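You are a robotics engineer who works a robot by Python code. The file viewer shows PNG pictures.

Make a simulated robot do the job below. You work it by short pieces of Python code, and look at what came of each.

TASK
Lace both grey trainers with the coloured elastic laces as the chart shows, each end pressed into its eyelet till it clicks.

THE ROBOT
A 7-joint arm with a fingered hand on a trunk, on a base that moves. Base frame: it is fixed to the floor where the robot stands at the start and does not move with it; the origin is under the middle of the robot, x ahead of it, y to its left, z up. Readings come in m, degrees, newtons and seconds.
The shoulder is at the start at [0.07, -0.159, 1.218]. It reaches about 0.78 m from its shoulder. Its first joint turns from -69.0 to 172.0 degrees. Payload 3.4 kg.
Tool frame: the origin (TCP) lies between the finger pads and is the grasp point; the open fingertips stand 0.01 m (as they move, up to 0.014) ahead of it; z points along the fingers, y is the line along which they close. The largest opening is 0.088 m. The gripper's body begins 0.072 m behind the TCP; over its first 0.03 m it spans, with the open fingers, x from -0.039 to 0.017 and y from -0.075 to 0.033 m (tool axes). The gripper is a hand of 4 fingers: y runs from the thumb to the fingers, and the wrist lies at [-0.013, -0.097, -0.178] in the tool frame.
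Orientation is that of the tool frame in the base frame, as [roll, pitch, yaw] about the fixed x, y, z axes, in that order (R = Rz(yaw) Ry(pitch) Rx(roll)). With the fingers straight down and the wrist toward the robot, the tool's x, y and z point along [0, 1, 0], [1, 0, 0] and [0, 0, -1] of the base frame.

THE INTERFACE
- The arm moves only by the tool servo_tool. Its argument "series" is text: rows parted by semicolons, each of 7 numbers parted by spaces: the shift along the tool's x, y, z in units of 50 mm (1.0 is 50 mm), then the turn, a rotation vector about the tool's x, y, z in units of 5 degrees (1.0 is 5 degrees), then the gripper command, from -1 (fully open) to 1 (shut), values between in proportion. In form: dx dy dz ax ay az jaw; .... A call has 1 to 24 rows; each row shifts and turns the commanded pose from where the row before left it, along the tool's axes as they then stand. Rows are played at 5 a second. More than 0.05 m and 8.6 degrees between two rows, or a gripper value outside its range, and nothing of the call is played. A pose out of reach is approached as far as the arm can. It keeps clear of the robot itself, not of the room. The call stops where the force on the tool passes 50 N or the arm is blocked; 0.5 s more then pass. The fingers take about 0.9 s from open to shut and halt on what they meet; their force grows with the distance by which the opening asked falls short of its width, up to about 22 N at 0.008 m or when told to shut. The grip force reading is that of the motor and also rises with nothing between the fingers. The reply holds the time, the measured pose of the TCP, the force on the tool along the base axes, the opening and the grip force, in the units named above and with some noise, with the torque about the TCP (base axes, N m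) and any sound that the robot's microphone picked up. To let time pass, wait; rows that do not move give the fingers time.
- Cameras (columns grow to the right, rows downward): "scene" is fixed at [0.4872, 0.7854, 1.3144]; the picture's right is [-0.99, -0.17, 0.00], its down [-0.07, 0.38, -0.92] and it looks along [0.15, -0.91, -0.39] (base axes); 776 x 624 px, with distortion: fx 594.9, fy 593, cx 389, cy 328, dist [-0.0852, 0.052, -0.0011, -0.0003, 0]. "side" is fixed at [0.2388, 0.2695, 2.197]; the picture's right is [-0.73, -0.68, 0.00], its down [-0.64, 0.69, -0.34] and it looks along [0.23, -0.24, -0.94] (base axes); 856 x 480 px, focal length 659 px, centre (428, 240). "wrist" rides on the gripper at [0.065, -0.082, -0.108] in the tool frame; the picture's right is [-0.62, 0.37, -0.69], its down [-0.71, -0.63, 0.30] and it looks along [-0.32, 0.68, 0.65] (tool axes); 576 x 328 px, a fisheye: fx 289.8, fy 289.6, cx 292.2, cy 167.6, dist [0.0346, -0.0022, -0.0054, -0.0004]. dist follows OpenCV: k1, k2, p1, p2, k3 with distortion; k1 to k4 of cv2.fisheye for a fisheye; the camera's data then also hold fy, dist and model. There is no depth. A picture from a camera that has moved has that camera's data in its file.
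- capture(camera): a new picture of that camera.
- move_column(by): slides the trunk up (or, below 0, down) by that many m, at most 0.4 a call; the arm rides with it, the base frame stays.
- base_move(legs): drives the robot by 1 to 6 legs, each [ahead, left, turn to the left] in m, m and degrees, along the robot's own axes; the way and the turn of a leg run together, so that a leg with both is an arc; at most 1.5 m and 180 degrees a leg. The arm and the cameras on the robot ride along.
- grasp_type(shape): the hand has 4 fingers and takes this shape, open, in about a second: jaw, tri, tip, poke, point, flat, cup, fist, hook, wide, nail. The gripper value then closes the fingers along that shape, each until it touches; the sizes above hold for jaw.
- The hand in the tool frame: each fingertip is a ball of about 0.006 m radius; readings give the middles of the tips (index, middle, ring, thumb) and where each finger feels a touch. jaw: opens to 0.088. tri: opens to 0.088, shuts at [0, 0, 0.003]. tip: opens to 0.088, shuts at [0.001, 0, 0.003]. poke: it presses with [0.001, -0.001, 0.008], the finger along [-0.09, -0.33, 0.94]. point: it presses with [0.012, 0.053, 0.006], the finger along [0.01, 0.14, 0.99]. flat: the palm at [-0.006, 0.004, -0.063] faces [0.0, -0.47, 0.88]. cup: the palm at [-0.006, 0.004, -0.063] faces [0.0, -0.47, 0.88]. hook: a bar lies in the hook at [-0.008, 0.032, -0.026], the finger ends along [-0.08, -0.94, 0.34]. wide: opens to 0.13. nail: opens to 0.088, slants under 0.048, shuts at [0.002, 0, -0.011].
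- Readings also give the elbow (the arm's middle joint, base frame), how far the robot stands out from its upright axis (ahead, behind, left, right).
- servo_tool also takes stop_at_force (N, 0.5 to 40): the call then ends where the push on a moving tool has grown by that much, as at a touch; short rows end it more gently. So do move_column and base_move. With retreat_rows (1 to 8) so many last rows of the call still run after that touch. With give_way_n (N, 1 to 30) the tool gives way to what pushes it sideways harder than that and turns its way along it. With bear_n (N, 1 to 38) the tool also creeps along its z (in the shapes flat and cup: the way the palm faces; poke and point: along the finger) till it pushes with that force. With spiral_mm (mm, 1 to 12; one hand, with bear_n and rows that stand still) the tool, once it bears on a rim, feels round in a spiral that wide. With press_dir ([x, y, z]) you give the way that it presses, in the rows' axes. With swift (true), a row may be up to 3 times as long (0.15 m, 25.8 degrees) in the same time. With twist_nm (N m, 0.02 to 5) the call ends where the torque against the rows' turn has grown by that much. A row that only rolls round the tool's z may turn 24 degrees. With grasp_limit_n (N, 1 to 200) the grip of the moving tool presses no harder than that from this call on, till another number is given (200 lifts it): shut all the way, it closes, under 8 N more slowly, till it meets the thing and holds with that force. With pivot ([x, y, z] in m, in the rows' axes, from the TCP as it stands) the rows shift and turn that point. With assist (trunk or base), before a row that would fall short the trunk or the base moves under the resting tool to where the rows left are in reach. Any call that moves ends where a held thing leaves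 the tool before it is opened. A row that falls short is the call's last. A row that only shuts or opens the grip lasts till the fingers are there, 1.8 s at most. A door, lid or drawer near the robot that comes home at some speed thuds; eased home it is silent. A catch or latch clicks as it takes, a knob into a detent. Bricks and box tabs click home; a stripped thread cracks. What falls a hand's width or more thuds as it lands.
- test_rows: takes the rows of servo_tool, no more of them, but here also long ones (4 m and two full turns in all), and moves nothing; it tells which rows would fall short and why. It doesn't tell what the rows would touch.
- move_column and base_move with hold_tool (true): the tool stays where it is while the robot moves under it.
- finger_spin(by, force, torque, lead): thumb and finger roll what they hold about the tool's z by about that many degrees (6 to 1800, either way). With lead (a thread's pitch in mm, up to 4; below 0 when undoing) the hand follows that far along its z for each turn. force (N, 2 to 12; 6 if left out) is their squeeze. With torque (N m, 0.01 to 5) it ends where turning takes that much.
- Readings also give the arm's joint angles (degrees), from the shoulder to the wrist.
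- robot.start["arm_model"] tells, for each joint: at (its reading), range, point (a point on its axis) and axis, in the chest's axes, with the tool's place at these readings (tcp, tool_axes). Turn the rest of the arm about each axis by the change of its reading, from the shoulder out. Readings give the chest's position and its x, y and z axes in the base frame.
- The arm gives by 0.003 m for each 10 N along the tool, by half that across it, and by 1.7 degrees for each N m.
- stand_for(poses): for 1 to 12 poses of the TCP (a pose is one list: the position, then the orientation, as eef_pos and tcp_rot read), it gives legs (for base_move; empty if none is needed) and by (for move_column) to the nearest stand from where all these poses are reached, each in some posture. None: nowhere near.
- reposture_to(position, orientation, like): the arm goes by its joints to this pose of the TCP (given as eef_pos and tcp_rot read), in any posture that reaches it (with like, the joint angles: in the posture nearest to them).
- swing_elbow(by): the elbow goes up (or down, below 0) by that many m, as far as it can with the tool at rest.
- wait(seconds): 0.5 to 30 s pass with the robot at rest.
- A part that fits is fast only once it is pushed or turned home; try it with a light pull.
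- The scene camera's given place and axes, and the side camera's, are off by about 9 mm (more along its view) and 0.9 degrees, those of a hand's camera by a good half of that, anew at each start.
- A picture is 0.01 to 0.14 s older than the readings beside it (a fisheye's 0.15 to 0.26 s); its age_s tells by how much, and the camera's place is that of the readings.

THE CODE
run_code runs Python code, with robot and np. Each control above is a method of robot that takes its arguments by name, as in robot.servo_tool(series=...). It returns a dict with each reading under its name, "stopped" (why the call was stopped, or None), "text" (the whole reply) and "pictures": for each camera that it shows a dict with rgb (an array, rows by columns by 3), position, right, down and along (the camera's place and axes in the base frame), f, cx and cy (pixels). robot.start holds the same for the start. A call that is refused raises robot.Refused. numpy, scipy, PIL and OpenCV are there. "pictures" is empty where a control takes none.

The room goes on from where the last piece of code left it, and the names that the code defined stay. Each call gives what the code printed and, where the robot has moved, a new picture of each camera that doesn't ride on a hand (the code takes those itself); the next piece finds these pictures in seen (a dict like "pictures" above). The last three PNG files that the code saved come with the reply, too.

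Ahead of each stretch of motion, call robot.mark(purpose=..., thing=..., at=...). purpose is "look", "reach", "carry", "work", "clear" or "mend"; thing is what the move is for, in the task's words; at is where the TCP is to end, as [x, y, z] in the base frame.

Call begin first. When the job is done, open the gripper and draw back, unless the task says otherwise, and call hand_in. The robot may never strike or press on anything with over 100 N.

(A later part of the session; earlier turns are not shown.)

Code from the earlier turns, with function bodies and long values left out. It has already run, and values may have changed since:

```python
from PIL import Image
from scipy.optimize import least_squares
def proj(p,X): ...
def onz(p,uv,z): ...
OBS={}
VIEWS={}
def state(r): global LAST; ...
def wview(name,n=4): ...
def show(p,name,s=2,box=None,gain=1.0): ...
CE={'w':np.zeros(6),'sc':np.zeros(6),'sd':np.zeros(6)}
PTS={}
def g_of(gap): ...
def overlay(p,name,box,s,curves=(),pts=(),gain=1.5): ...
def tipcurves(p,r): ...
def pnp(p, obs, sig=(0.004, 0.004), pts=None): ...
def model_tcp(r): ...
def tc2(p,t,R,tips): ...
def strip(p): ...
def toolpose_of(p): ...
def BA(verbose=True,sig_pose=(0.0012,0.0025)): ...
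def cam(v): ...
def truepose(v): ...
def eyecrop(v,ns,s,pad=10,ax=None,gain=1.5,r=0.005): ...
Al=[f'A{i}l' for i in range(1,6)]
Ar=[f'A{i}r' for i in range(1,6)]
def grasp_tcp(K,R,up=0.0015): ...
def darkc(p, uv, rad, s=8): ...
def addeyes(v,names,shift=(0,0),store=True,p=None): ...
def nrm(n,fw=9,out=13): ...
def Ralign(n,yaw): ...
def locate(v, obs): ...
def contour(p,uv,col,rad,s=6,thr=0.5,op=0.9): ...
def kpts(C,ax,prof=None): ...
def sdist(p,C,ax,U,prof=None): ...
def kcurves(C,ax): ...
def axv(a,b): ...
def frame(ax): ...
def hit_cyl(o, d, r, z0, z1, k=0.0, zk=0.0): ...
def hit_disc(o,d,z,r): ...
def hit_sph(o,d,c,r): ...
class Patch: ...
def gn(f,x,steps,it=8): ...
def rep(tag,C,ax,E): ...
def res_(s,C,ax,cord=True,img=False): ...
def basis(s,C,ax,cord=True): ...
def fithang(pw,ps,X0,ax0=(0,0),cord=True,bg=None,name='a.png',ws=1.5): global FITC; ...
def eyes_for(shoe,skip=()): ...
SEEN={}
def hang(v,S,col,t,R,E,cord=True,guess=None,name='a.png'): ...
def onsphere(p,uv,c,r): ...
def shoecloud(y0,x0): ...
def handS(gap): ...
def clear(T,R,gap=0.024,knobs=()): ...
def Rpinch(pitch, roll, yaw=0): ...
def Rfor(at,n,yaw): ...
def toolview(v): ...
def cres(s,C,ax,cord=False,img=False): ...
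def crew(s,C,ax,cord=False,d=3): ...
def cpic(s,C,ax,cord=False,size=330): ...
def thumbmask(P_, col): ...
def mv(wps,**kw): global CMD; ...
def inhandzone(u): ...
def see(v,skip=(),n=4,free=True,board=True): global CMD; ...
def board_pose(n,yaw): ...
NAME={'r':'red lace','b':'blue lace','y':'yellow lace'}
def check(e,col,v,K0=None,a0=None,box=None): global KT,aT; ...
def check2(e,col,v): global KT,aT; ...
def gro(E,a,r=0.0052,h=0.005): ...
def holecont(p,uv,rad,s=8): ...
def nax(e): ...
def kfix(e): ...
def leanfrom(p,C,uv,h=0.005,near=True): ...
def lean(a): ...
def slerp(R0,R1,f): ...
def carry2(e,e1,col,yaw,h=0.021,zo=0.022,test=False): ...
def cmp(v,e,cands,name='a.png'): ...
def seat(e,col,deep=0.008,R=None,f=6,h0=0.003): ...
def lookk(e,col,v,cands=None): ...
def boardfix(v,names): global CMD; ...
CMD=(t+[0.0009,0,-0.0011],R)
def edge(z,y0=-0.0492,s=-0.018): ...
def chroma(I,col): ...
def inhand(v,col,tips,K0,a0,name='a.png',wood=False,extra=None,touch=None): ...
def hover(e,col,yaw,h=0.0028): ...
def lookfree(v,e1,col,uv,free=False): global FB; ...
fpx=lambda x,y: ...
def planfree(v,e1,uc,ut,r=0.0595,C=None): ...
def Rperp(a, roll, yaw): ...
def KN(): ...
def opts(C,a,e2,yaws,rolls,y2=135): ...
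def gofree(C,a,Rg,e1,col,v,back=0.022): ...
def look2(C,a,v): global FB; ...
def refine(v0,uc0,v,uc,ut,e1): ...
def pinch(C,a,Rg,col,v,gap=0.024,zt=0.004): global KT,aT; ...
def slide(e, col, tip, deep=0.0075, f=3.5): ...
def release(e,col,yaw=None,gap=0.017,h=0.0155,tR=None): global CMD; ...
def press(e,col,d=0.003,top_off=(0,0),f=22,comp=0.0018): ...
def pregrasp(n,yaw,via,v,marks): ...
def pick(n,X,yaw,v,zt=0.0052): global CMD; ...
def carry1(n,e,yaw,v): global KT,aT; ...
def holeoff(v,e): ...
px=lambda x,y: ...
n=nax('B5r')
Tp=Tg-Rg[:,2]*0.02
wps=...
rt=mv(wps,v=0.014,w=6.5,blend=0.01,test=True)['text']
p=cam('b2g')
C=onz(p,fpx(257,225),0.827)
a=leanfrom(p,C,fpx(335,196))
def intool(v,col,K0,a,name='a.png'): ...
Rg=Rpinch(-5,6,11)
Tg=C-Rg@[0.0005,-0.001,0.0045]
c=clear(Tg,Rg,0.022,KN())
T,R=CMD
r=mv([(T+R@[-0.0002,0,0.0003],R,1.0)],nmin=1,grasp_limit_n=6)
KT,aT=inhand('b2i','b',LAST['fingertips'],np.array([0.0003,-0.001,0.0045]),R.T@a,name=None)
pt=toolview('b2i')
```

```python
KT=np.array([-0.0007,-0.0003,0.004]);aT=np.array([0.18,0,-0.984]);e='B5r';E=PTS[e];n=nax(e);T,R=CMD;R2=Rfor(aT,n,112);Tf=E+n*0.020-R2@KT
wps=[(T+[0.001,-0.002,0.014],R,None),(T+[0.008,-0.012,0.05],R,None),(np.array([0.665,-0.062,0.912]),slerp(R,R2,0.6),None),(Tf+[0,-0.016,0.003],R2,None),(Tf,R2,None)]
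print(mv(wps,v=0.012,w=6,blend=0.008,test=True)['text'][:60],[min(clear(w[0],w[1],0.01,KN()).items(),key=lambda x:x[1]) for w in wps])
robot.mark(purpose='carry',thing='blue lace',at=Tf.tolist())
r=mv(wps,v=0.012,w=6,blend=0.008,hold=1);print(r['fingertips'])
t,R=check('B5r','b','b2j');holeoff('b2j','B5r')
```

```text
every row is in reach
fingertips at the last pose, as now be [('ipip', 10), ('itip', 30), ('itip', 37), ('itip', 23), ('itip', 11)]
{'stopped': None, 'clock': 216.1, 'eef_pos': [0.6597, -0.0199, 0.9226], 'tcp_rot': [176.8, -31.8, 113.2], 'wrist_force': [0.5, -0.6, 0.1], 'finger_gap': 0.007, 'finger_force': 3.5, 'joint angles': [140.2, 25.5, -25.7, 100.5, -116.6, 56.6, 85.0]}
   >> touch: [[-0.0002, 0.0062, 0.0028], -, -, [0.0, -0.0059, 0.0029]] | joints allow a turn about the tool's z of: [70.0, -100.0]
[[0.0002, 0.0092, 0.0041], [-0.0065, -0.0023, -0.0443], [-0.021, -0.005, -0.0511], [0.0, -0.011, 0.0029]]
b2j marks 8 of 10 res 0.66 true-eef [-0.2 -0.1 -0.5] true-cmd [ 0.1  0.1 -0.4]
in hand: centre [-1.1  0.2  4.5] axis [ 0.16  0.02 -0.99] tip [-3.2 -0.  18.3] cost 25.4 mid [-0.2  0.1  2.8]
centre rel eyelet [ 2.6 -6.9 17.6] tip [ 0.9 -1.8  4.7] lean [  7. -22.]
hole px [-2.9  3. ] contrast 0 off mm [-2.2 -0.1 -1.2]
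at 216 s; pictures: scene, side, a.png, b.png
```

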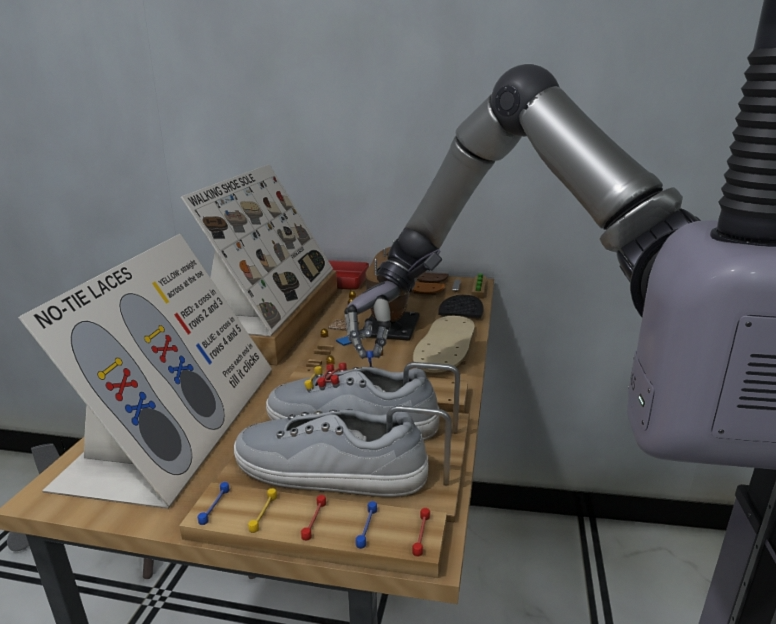

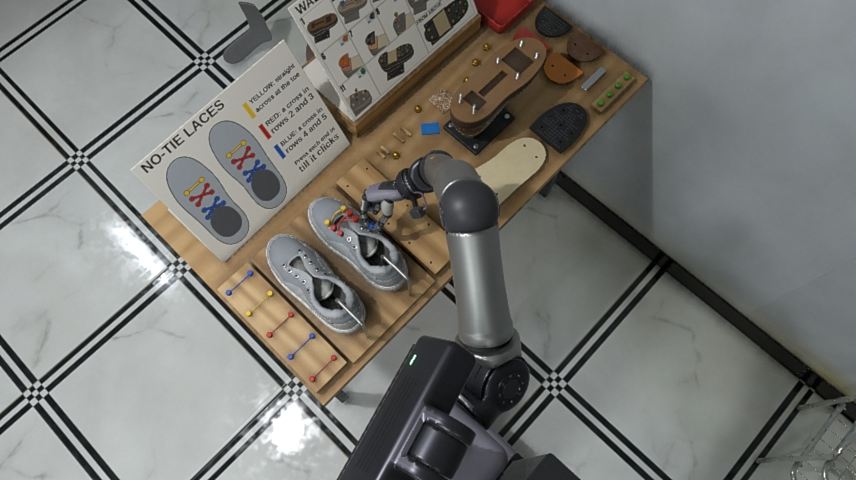

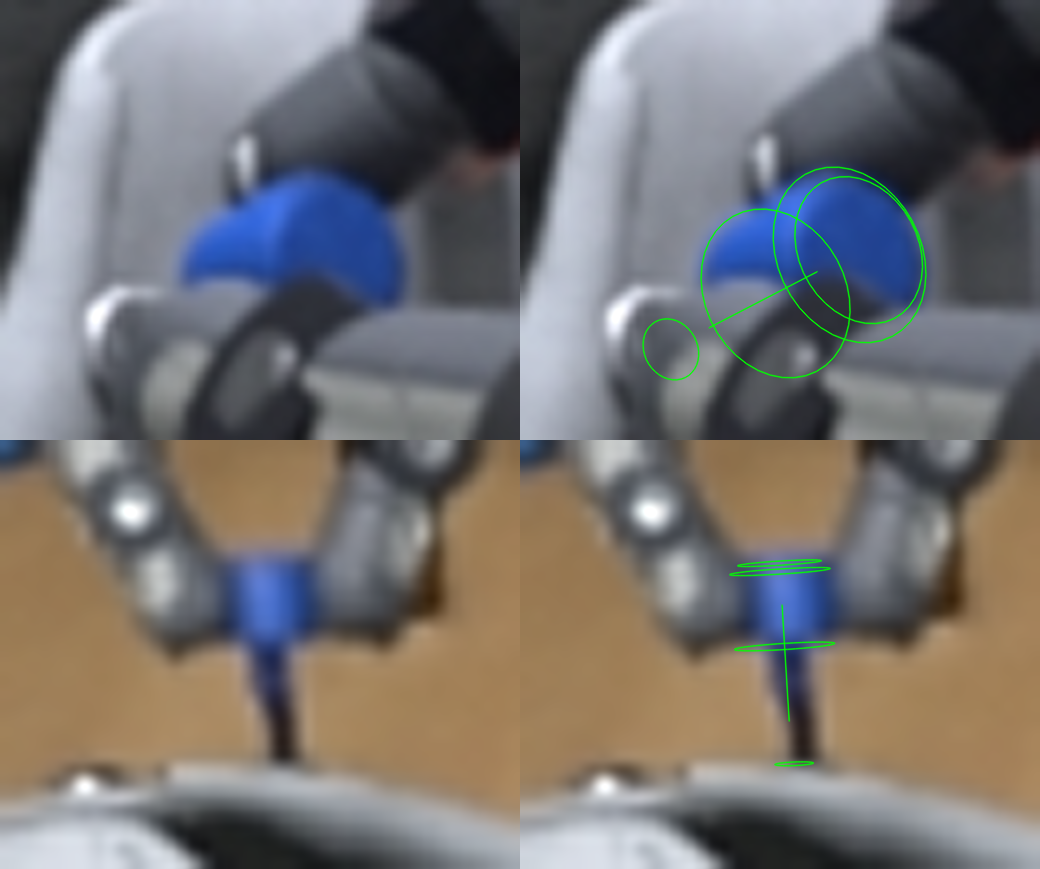

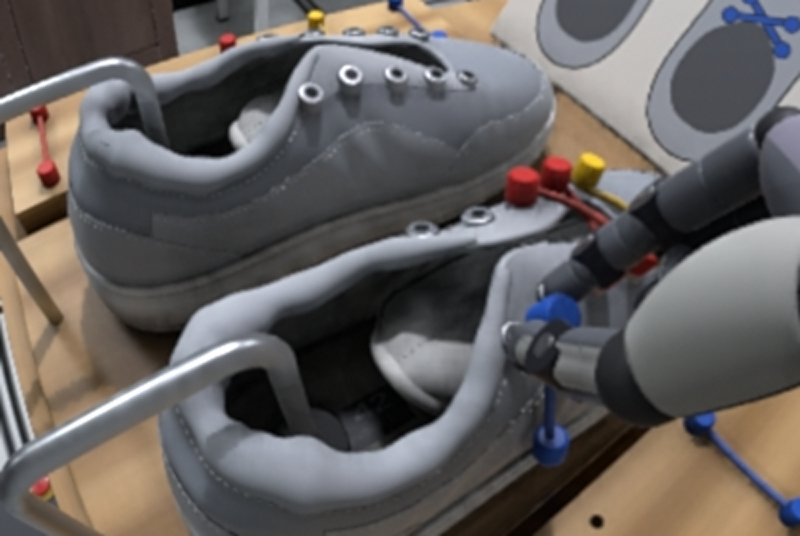

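```python
old={k:v.copy() for k,v in PTS.items()};oldCE={k:v.copy() for k,v in CE.items()}
import time;t0=time.time()
def tri_all(m):
    d=dict(OBS.get(m,{}))
    for v,o in SEEN.items():
        if m in o: d[v]=o[m]
    d={v:u for v,u in d.items() if v in VIEWS};cs={v:cam(v) for v in d}
    f=lambda X:np.concatenate([(proj(cs[v],X)[0]-u) for v,u in d.items()])
    s=least_squares(f,PTS[m],x_scale=0.001,loss='soft_l1',f_scale=0.3);C=np.linalg.inv(s.jac.T@s.jac)*np.mean(s.fun**2)
    return s.x,len(d),np.sqrt(np.mean(s.fun**2)),np.sqrt(np.diag(C))
for m in ['B4r','B5r','B4l','B5l']+Al+Ar:
    X,k,rms,sd=tri_all(m);print(m,k,((X-PTS[m])*1000).round(1),'rms',rms.round(2),'sd',(sd*1000).round(2))
for v in ['r0j','r4o','r4f','r0k','b2g']:
    print(v,end=' ');holeoff(v,'B5r')
```

```text
B4r 41 [ 0. -0.  0.] rms 0.09 sd [0.01 0.01 0.02]
B5r 32 [0.1 0.5 0.1] rms 0.08 sd [0.01 0.01 0.02]
B4l 32 [-0.  -0.  -0.1] rms 0.11 sd [0.01 0.01 0.03]
B5l 31 [-0. -0. -0.] rms 0.12 sd [0.01 0.02 0.04]
A1l 21 [ 0.2  0.2 -0.4] rms 0.08 sd [0.04 0.04 0.07]
A2l 21 [ 0.1  0.2 -0.4] rms 0.11 sd [0.04 0.06 0.09]
A3l 21 [ 0.1  0.2 -0.7] rms 0.14 sd [0.04 0.07 0.1 ]
A4l 18 [ 0.   0.2 -0.3] rms 0.06 sd [0.01 0.03 0.04]
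code143:10: RuntimeWarning: invalid value encountered in sqrt
  return s.x,len(d),np.sqrt(np.mean(s.fun**2)),np.sqrt(np.diag(C))
A5l 1 [-0.2  0.4  0.5] rms 0.0 sd [nan nan nan]
A1r 49 [ 0.   0.1 -0.1] rms 0.15 sd [0.04 0.04 0.06]
A2r 49 [-0.1 -0.   0.1] rms 0.1 sd [0.02 0.02 0.03]
A3r 49 [-0.1  0.   0.1] rms 0.08 sd [0.01 0.02 0.02]
A4r 40 [-0.  0. -0.] rms 0.12 sd [0.02 0.02 0.04]
A5r 45 [ 0.  -0.   0.3] rms 0.16 sd [0.02 0.03 0.04]
r0j hole px [-0.9 -1.2] contrast 44 off mm [0.2 0.5 0. ]
r4o hole px [-0.9 -1.4] contrast 52 off mm [0.1 0.5 0.1]
r4f hole px [-1.4 -1.8] contrast 41 off mm [ 0.1  0.4 -0.1]
r0k hole px [-0.9 -1.9] contrast 38 off mm [0.3 0.5 0.1]
b2g hole px [6.5 0.5] contrast 0 off mm [ 1.5 -1.3  1.6]
at 216 s; pictures: none, as the robot has not moved
```

```python
slide('B5r','b',(0.5,-1.8,5.0),deep=0.007,f=3)
t,R=check2('B5r','b','b2k')
```

```text
{'stopped': "stopped in row 5: the force on the tool changed by as much as was asked; the commanded pose now lies on the row's line, as far along as the tool got", 'clock': 218.1, 'eef_pos': [0.6587, -0.0161, 0.9146], 'tcp_rot': [176.8, -31.7, 113.2], 'wrist_force': [-0.7, -0.3, 0.3], 'finger_gap': 0.0044, 'finger_force': 3.9, 'joint angles': [139.0, 25.9, -24.9, 100.8, -115.7, 55.7, 83.6]}
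   >> touch: [[-0.0001, 0.0058, 0.0049], -, -, [-0.0004, -0.0054, 0.0031]] | joints allow a turn about the tool's z of: [80.0, -110.0] | stopped in row 5: the force on the tool changed by as much as was asked; the commanded pose now lies on the row's line, as far along as the tool got
tip by reading [-0.5  2.  -3. ] [[0.0002, 0.0092, 0.0041], [-0.0072, -0.0017, -0.0454], [-0.0213, -0.0057, -0.052], [0.001, -0.0112, 0.0032]]
b2k marks 8 of 10 res 0.63 true-eef [-0.  -1.1 -1.5] true-cmd [-0.  -1.1 -1.5]
in hand: centre [-1.2  0.2  4.3] axis [ 0.12  0.01 -0.99] tip [-2.9  0.1 18.2] cost 19.8 mid [-0.8  0.2  4. ]
centre rel eyelet [ 1.9 -4.3  8.7] along 9.8 tip [ 0.1  1.3 -4. ] lean [  8. -24.]
at 218 s; pictures: scene, side, a.png, b.png
```

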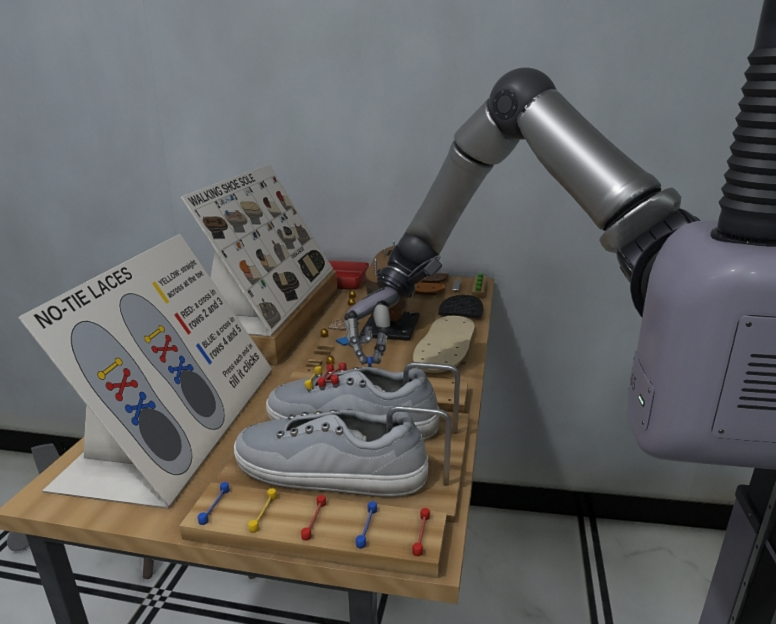

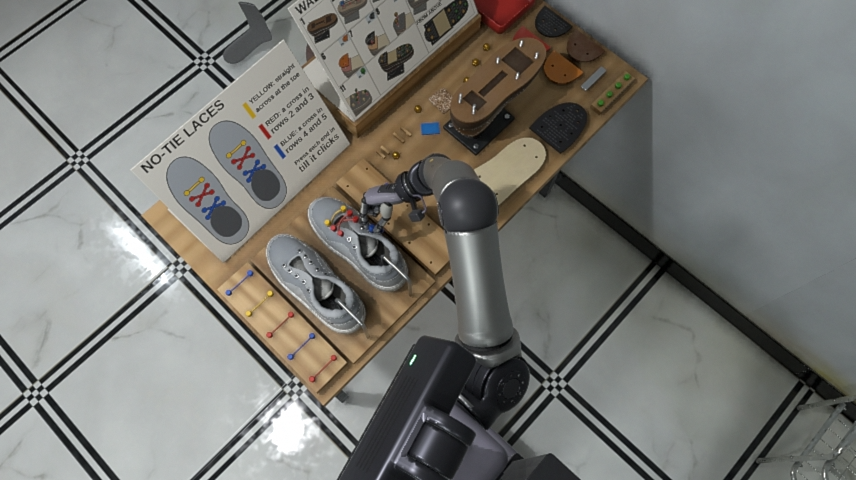

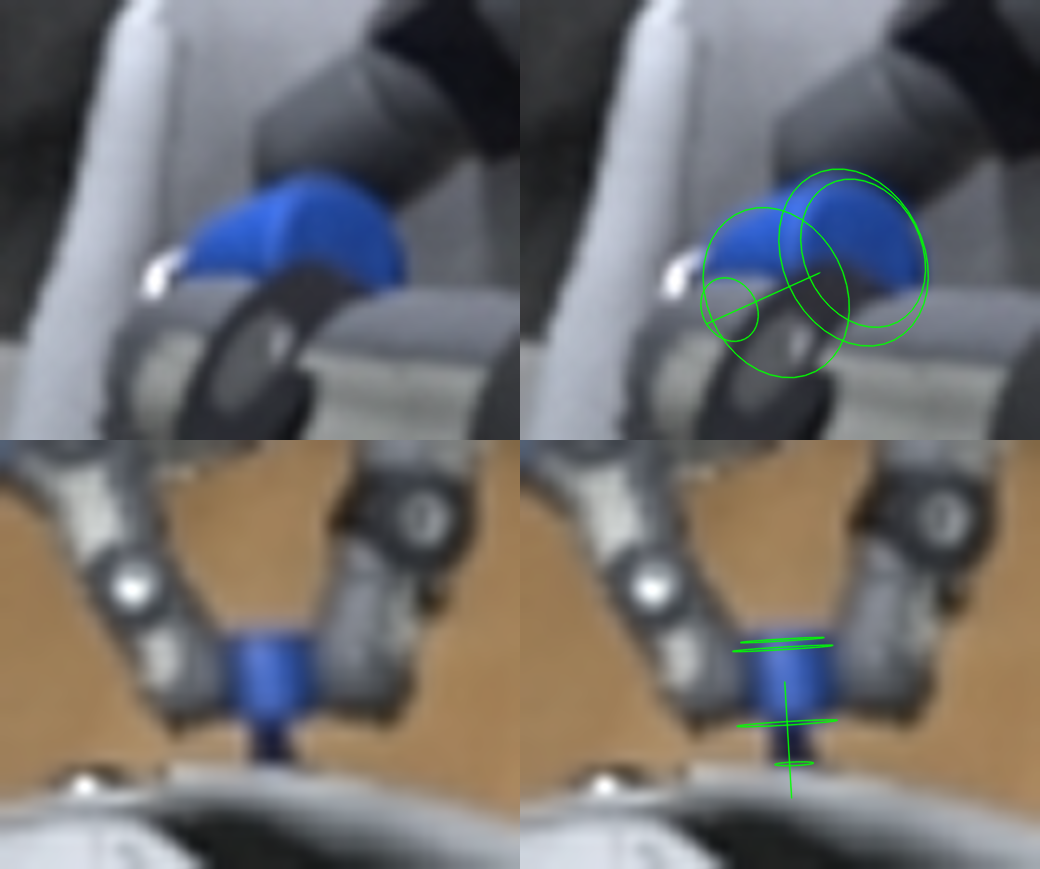

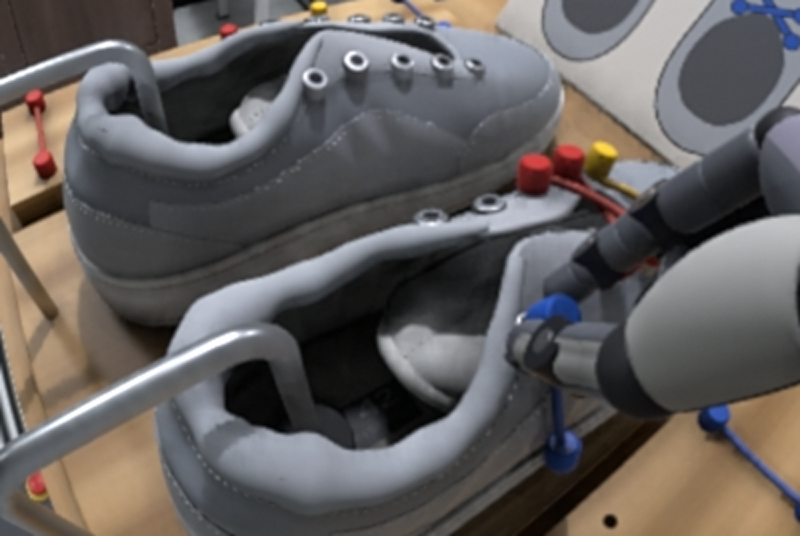

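```python
release('B5r','b',115,tR=(t,R))
lookk('B5r','b','b2l')
```

```text
{'stopped': None, 'clock': 219.8, 'eef_pos': [0.6588, -0.0159, 0.9144], 'tcp_rot': [176.8, -31.7, 113.2], 'wrist_force': [0.1, 0.5, 0.0], 'finger_gap': 0.0167, 'finger_force': 0.0, 'joint angles': [139.0, 25.9, -24.9, 100.8, -115.6, 55.6, 83.6]}
   >> joints allow a turn about the tool's z of: [80.0, -110.0]
{'stopped': None, 'clock': 221.4, 'eef_pos': [0.6601, -0.0216, 0.9283], 'tcp_rot': [176.0, -21.7, 116.2], 'wrist_force': [-0.1, -0.1, 1.4], 'finger_gap': 0.0117, 'finger_force': 0.0, 'joint angles': [144.4, 22.0, -26.4, 105.3, -114.8, 50.1, 76.7]}
   >> joints allow a turn about the tool's z of: [70.0, -290.0]
{'stopped': None, 'clock': 222.4, 'eef_pos': [0.6604, -0.0215, 0.9284], 'tcp_rot': [176.0, -21.6, 116.2], 'wrist_force': [0.2, 0.2, -0.5], 'finger_gap': 0.0, 'finger_force': 5.7, 'joint angles': [144.4, 22.0, -26.4, 105.2, -114.9, 50.2, 76.8]}
   >> mean force: [0.27, -0.09, 0.06] | joints allow a turn about the tool's z of: [70.0, -290.0]
[[0.0019, 0.0044, 0.0042], [-0.0072, -0.0028, -0.0417], [-0.0213, -0.0063, -0.0493], [-0.0003, -0.0039, 0.0013]]
b2l marks 9 of 10 res 0.6 true-eef [-0.2 -0.6 -0.9] true-cmd [-0.3  0.2  0.2]
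at 222 s; pictures: scene, side, b.png, a.png
```

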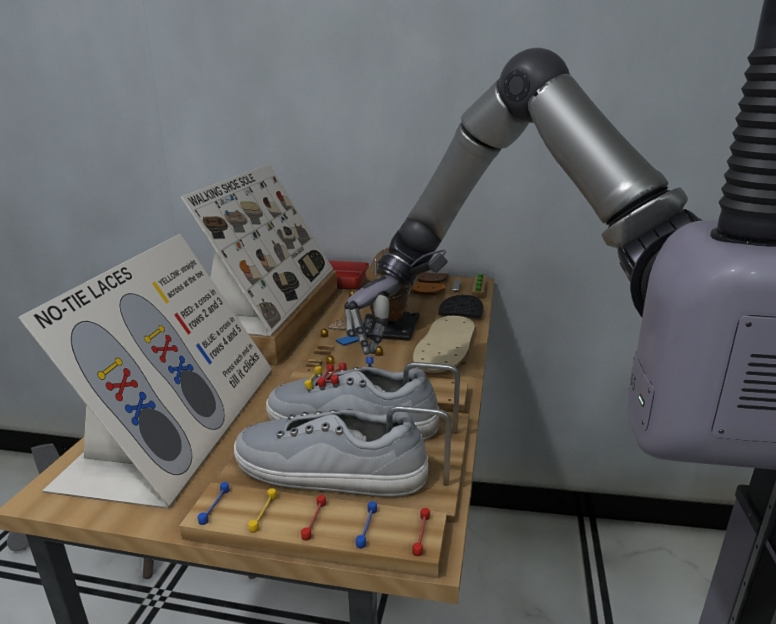

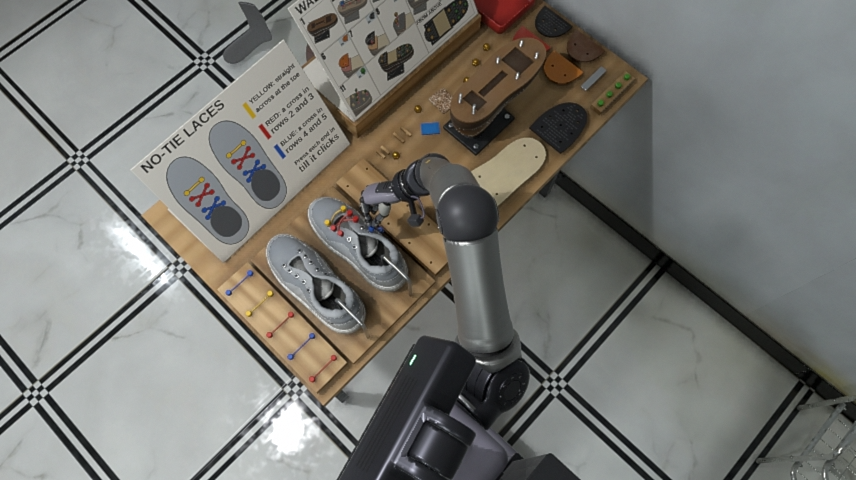

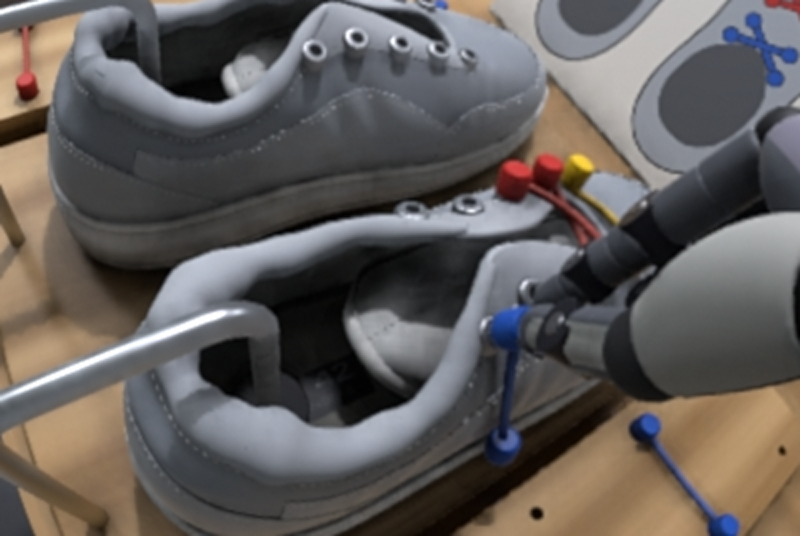

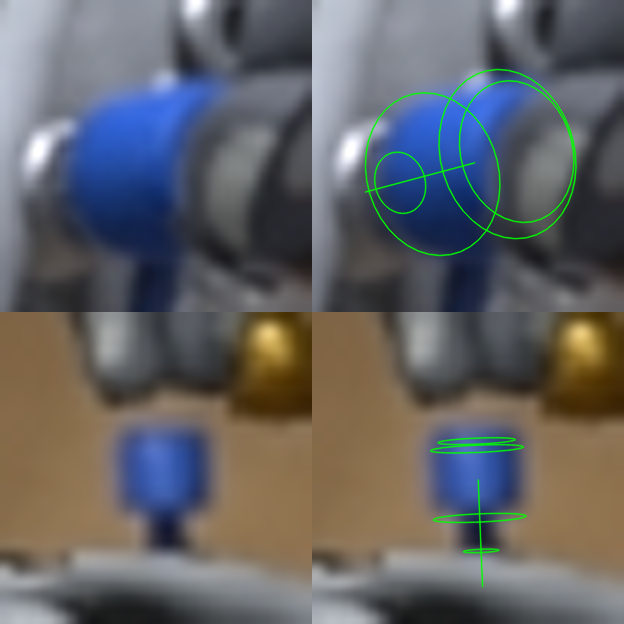

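```python
r=press('B5r','b',top_off=(0.3,-0.8),d=0.003)
t,R=see('b2m',free=False);show(VIEWS['b2m'],'b.png',2,(0,60,400,328),gain=1.3)
```

```text
{'stopped': None, 'clock': 224.1, 'eef_pos': [0.6581, -0.0167, 0.9172], 'tcp_rot': [175.4, -21.7, 116.3], 'wrist_force': [3.4, -1.9, 15.9], 'finger_gap': 0.0, 'finger_force': 4.9, 'joint angles': [143.1, 23.0, -25.2, 105.9, -113.2, 48.7, 74.2]}
   >> joints allow a turn about the tool's z of: [70.0, -290.0] | heard: snap
TCP above eyelet 17.9 [[0.0029, 0.0019, 0.0029], [-0.0067, -0.002, -0.0472], [-0.0212, -0.0038, -0.0536], [-0.001, -0.0049, 0.0024]]
b2m marks 8 of 8 res 0.62 true-eef [ 0.2 -0.4 -0.4] true-cmd [ 2.6 -0.2  6.8]
at 225 s; pictures: scene, side, b.png
```

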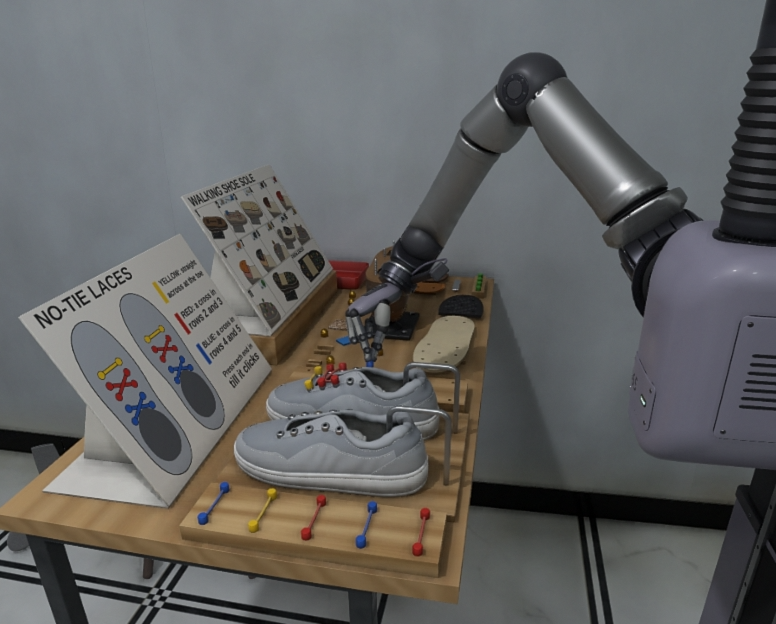

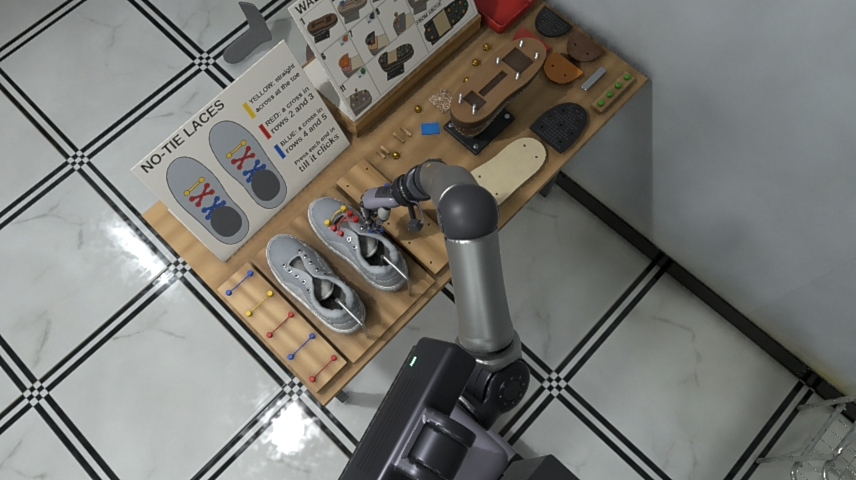

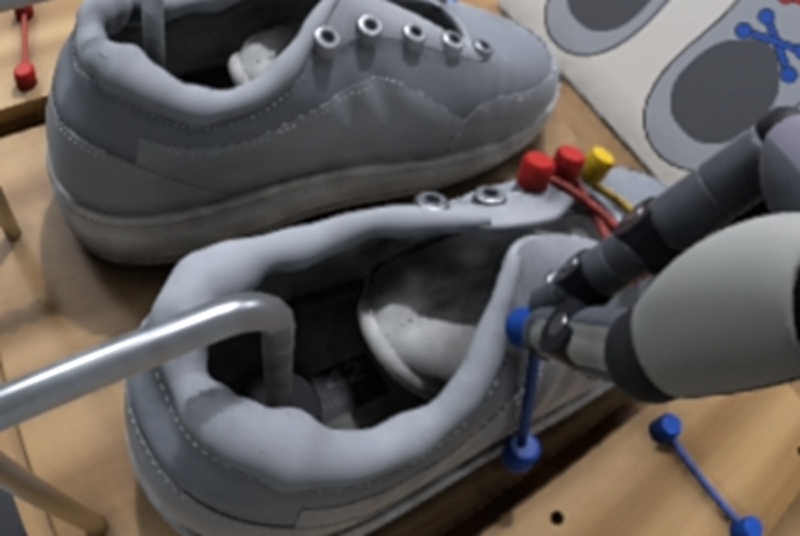

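```python
PTS['B5r']=old['B5r']+[0.0001,0.0005,0.0001]
C,uc=lookfree('b2n','B5r','b',(260,286))
```

```text
b2n marks 8 of 9 res 0.6 true-eef [ 0.2 -0.4 -0.4] true-cmd [ 2.6 -0.2  6.8]
(array([260.2631, 285.1932]), np.float64(9.87)) [ 0.6568 -0.0392  0.8516]
at 225 s; pictures: a.png
```

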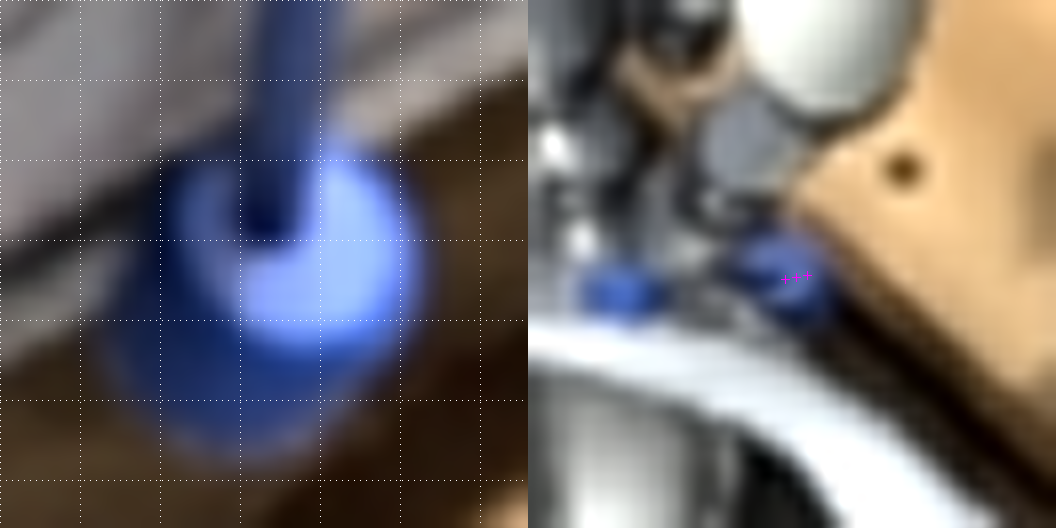

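```python
uc0=fpx(268,292);C,a=planfree('b2n','B5r',uc0,fpx(294,240),r=0.0605)
opts(C,a,'B4l',(-6,0,5),(8,14,20),y2=120)
```

```text
[ 0.657  -0.0395  0.8506] lean [ 1. 13.]
-6 8 pitch 0 {'itip': 7, 'idip': 7, 'ttip': 6} [ 0.36  0.   -0.93] | {'itip': 0, 'ttip': -4}
-6 14 pitch 0 {'itip': 7, 'idip': 8, 'ttip': 6} [ 0.46  0.   -0.89] | {'itip': 0, 'idip': 6, 'ttip': -4}
-6 20 pitch 0 {'itip': 7, 'ttip': 6} [ 0.55  0.   -0.84] | {'itip': 0, 'idip': 6, 'ttip': -4}
0 8 pitch -1 {'itip': 5, 'idip': 4, 'ipip': 8, 'ttip': 8} [ 0.36  0.01 -0.93] | {'itip': 0, 'ttip': -4}
0 14 pitch -1 {'itip': 5, 'idip': 5, 'ttip': 8} [ 0.45  0.01 -0.89] | {'itip': 0, 'ttip': -4}
0 20 pitch -1 {'itip': 5, 'idip': 7, 'ttip': 8} [ 0.55  0.01 -0.84] | {'itip': 0, 'idip': 6, 'ttip': -4}
5 8 pitch -3 {'itip': 3, 'idip': 2, 'ipip': 5} [ 0.36 -0.01 -0.93] | {'itip': 0, 'ttip': -4}
5 14 pitch -3 {'itip': 3, 'idip': 3, 'ipip': 8} [ 0.45 -0.01 -0.89] | {'itip': 0, 'idip': 6, 'ttip': -4}
5 20 pitch -3 {'itip': 3, 'idip': 4} [ 0.54 -0.01 -0.84] | {'itip': 0, 'idip': 6, 'ttip': -4}
at 225 s; pictures: a.png
```

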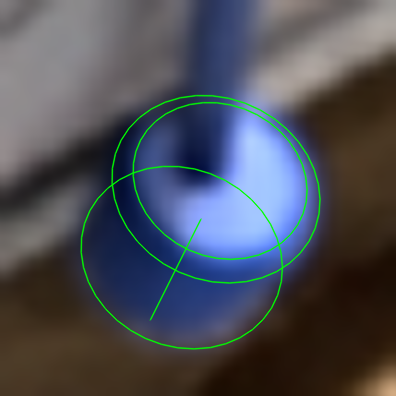

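```python
Rg=Rpinch(0,14,-4);gofree(C,a,Rg,'B5r','b','b2o')
```

```text
[('itip', 29), ('itip', 17)]
{'stopped': None, 'clock': 227.0, 'eef_pos': [0.6589, -0.0497, 0.8757], 'tcp_rot': [179.7, -13.8, 86.2], 'wrist_force': [-0.2, 0.5, 0.6], 'finger_gap': 0.0224, 'finger_force': 0.0, 'joint angles': [146.1, 26.4, -22.5, 117.7, -72.7, 22.3, 50.0]}
   >> joints allow a turn about the tool's z of: [220.0, -320.0]
b2o marks 3 of 3 res 0.44 true-eef [-0.9  0.3  1.4] true-cmd [ 0.5 -0.2  1.3]
at 227 s; pictures: scene, side, a.png, b.png
```

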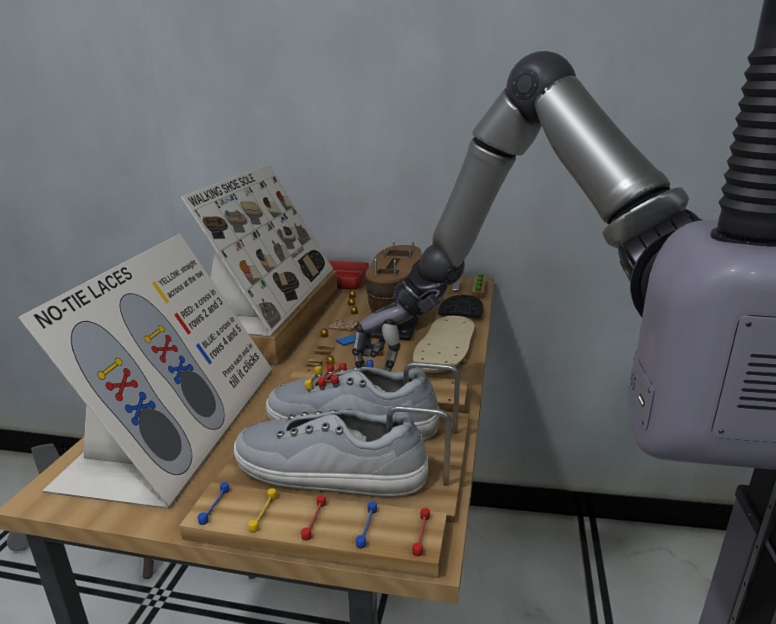

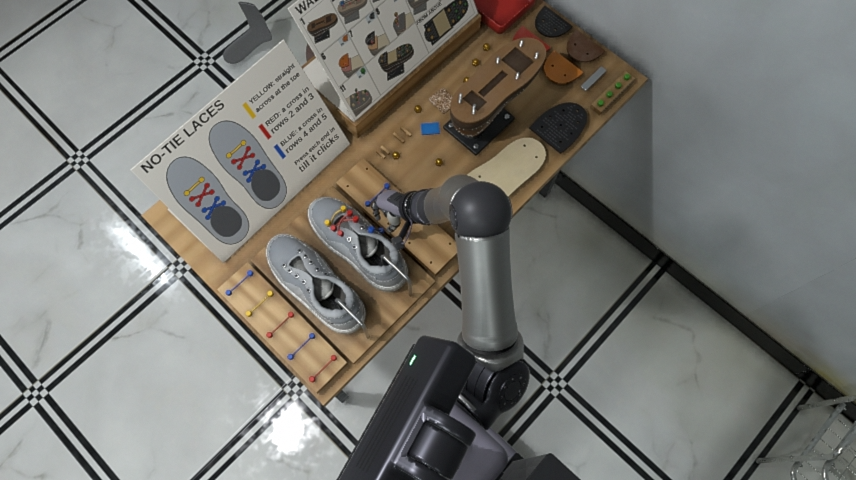

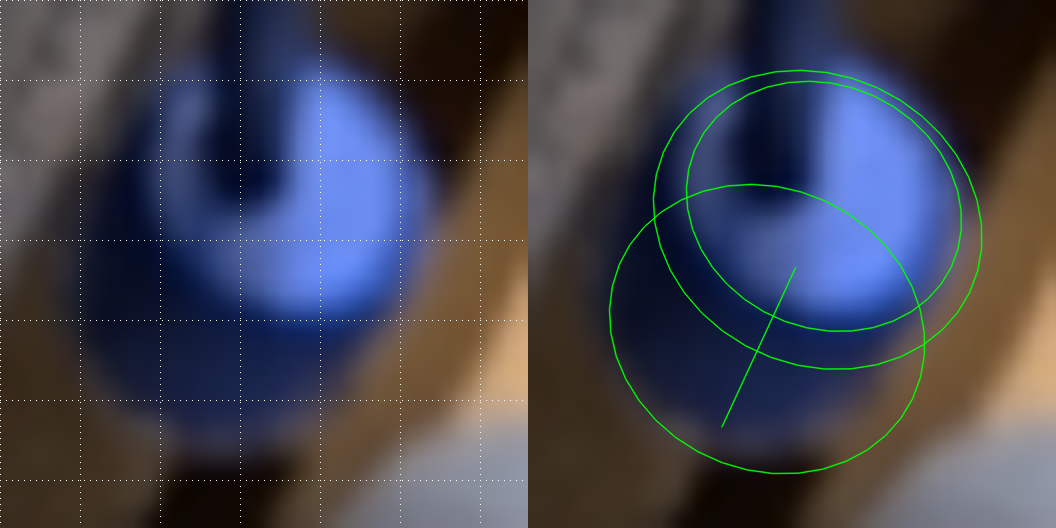

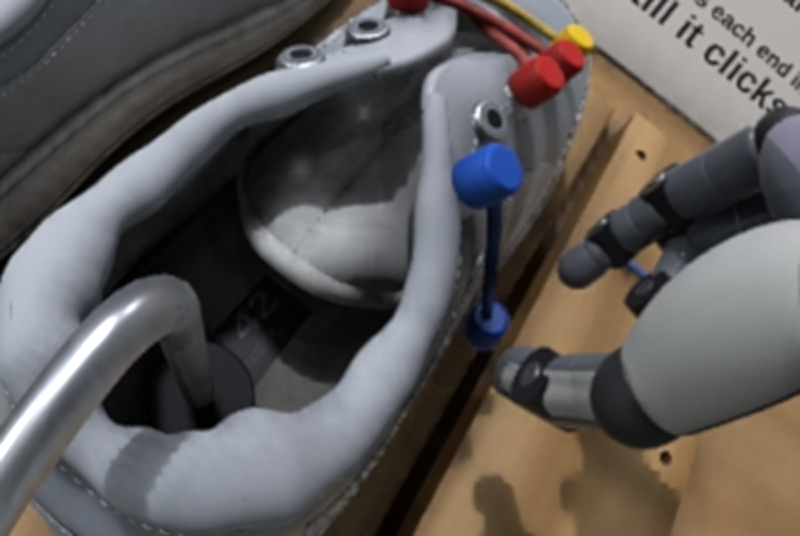

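```python
def pinch(C,a,Rg,col,v,gap=0.024,zt=0.004):
    global KT,aT
    Tg=C-Rg@[0.0003,-0.001,zt];print({k:x for k,x in clear(Tg,Rg,gap,KN()).items() if x<12},(Rg.T@a).round(2))
    robot.mark(purpose='reach',thing=NAME[col],at=Tg.tolist())
    mv([(Tg,Rg,g_of(gap))],v=0.007)
    wview(v+'o');K=intool(v+'o',col,np.array([0.0003,-0.001,zt]),Rg.T@a,name='b.png');dx=K[0]-0.0003;dx=float(np.clip(dx*0.7,-0.0015,0.0015)) if abs(dx)>0.0009 else 0
    r=mv([(Tg+Rg[:,0]*dx,Rg,1.0)],nmin=1,grasp_limit_n=6);print(r['fingertips'],'dx',dx)
    wview(v);aT=Rg.T@a;aT[1]=0;aT/=np.linalg.norm(aT);KT=np.array([0.0003,-0.001,zt])
    pt=toolview(v);Image.fromarray(np.hstack([overlay(pt,None,(240,185,305,240),8,cs,gain=1.8) for cs in ([],kcurves(KT,aT))])).save('a.png');return r
C,a=refine('b2n',uc0,'b2o',fpx(245,252),fpx(277,190),'B5r')
r=pinch(C,a,Rg,'b','b2p')
```

```text
tri [ 0.6595 -0.0395  0.8458] [array([ 0.1, -0.2]), array([-0.1,  0.2])] cord 64.9 sphere [ 0.657  -0.0385  0.8507]
[ 0.6575 -0.0387  0.8498] [ 2. 12.]
{'itip': 5, 'idip': 7, 'ttip': 6, 'tip': 10} [ 0.43  0.02 -0.9 ]
{'stopped': None, 'clock': 228.3, 'eef_pos': [0.6586, -0.0384, 0.8533], 'tcp_rot': [179.8, -14.4, 86.1], 'wrist_force': [0.0, -0.8, 0.5], 'finger_gap': 0.0224, 'finger_force': 0.1, 'joint angles': [140.4, 25.2, -20.7, 117.2, -64.9, 25.7, 44.2]}
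   >> touch: [-, -, -, [0.005, -0.0181, 0.0052]] | joints allow a turn about the tool's z of: [220.0, -320.0]
knob in tool [ 0.5 -1.9  4. ]
{'stopped': None, 'clock': 229.7, 'eef_pos': [0.6586, -0.0384, 0.8531], 'tcp_rot': [179.8, -14.4, 86.1], 'wrist_force': [-0.2, -0.2, -0.3], 'finger_gap': 0.0059, 'finger_force': 3.0, 'joint angles': [140.3, 25.2, -20.7, 117.1, -64.8, 25.7, 44.2]}
   >> mean force: [0.14, -0.66, 0.17] | touch: [[0.0009, 0.0053, 0.0049], -, -, [-0.0004, -0.0074, 0.0027]] | joints allow a turn about the tool's z of: [220.0, -320.0]
[[0.001, 0.0093, 0.0045], [-0.007, -0.0029, -0.0436], [-0.0213, -0.0053, -0.0502], [-0.0011, -0.0101, 0.0022]] dx 0
at 230 s; pictures: scene, side, b.png, a.png
```

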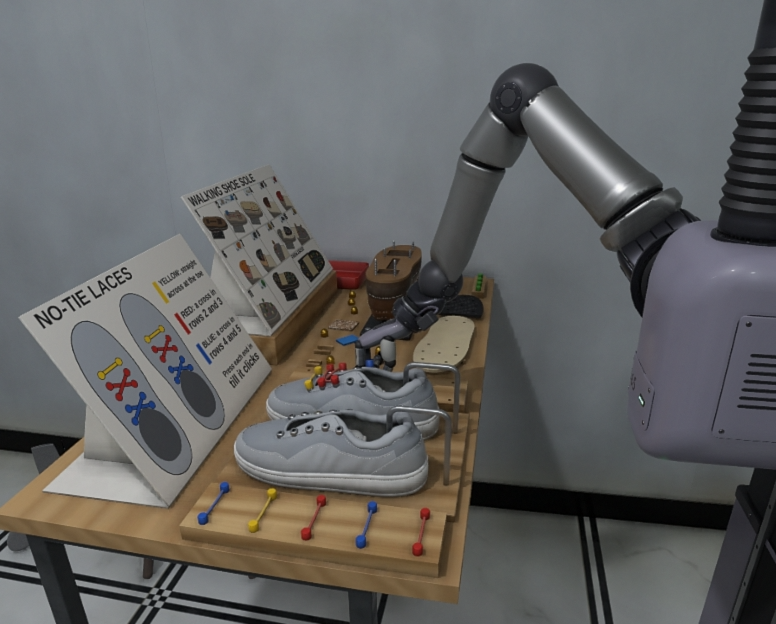

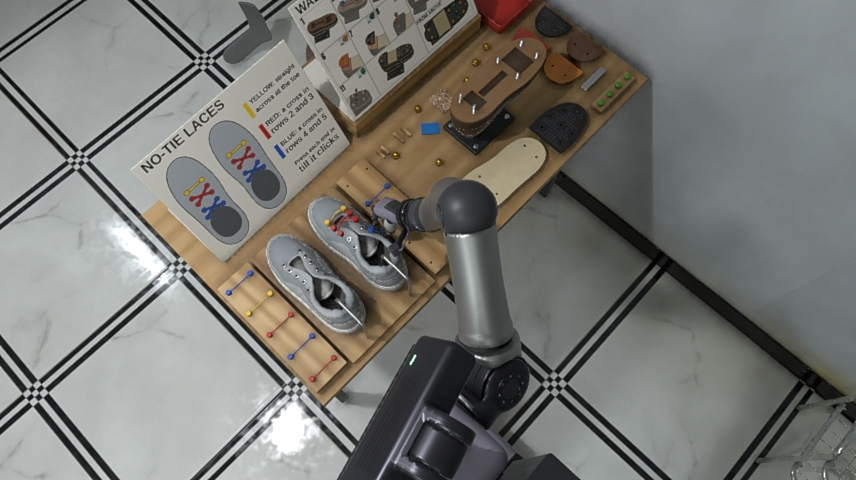

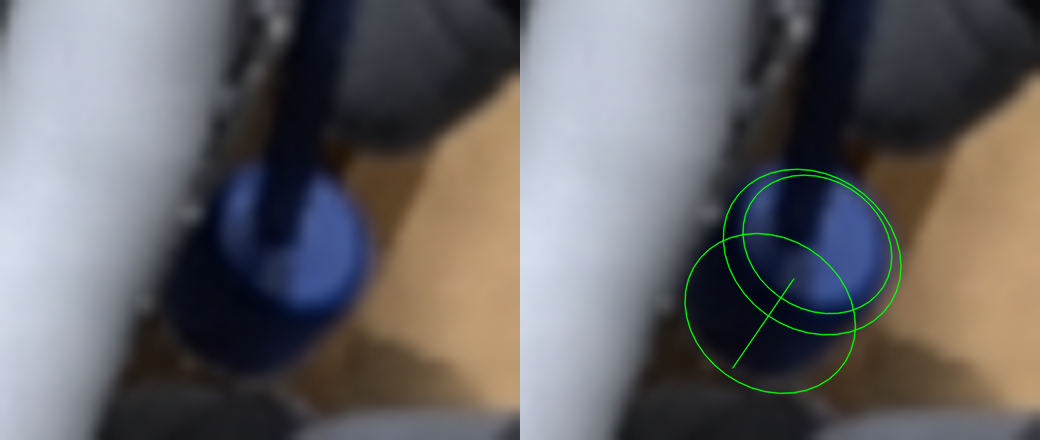

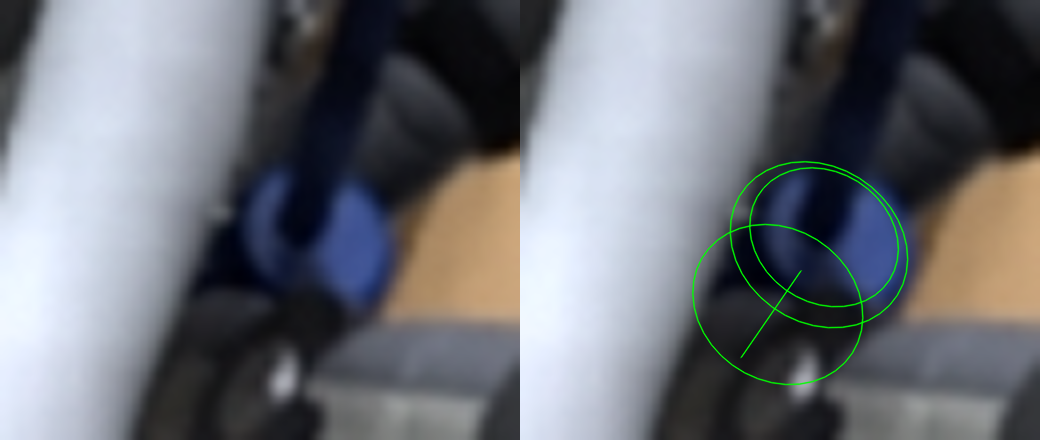

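```python
KT=np.array([0.0,-0.0007,0.004])
carry2('B4l','B5r','b',130,h=0.019,zo=0.022)
t,R=check('B4l','b','b2q')
```

```text
cord [48, 32, 29, 55, 58] clear [('itip', 12), ('itip', 21), ('ttip', 17), ('ttip', 12), ('ttip', 8)]
every row is in reach
{'stopped': None, 'clock': 233.4, 'eef_pos': [0.6812, 0.0397, 0.9201], 'tcp_rot': [-165.3, -9.1, 121.9], 'wrist_force': [0.2, 0.4, -0.1], 'finger_gap': 0.0057, 'finger_force': 2.8, 'joint angles': [139.5, -0.8, -19.5, 101.6, -124.5, 44.1, 93.6]}
   >> touch: [[0.001, 0.005, 0.0042], -, -, [0.0004, -0.0057, 0.0023]] | joints allow a turn about the tool's z of: [30.0, -110.0]
[[0.001, 0.0093, 0.0045], [-0.0076, -0.0033, -0.0448], [-0.0209, -0.0061, -0.051], [0.0004, -0.0107, 0.0033]]
b2q marks 13 of 15 res 0.58 true-eef [ 0.5 -0.3 -1.1] true-cmd [ 1.  -0.9 -1.5]
in hand: centre [ 0.4 -0.1  4.3] axis [ 0.42 -0.01 -0.91] tip [-5.4 -0.  17. ] cost 29.2 mid [ 0.7 -0.4  3.2]
centre rel eyelet [ 1.9  7.  15.7] tip [1.3 2.1 2.6] lean [ 3. 20.]
at 233 s; pictures: scene, side, a.png, b.png
```

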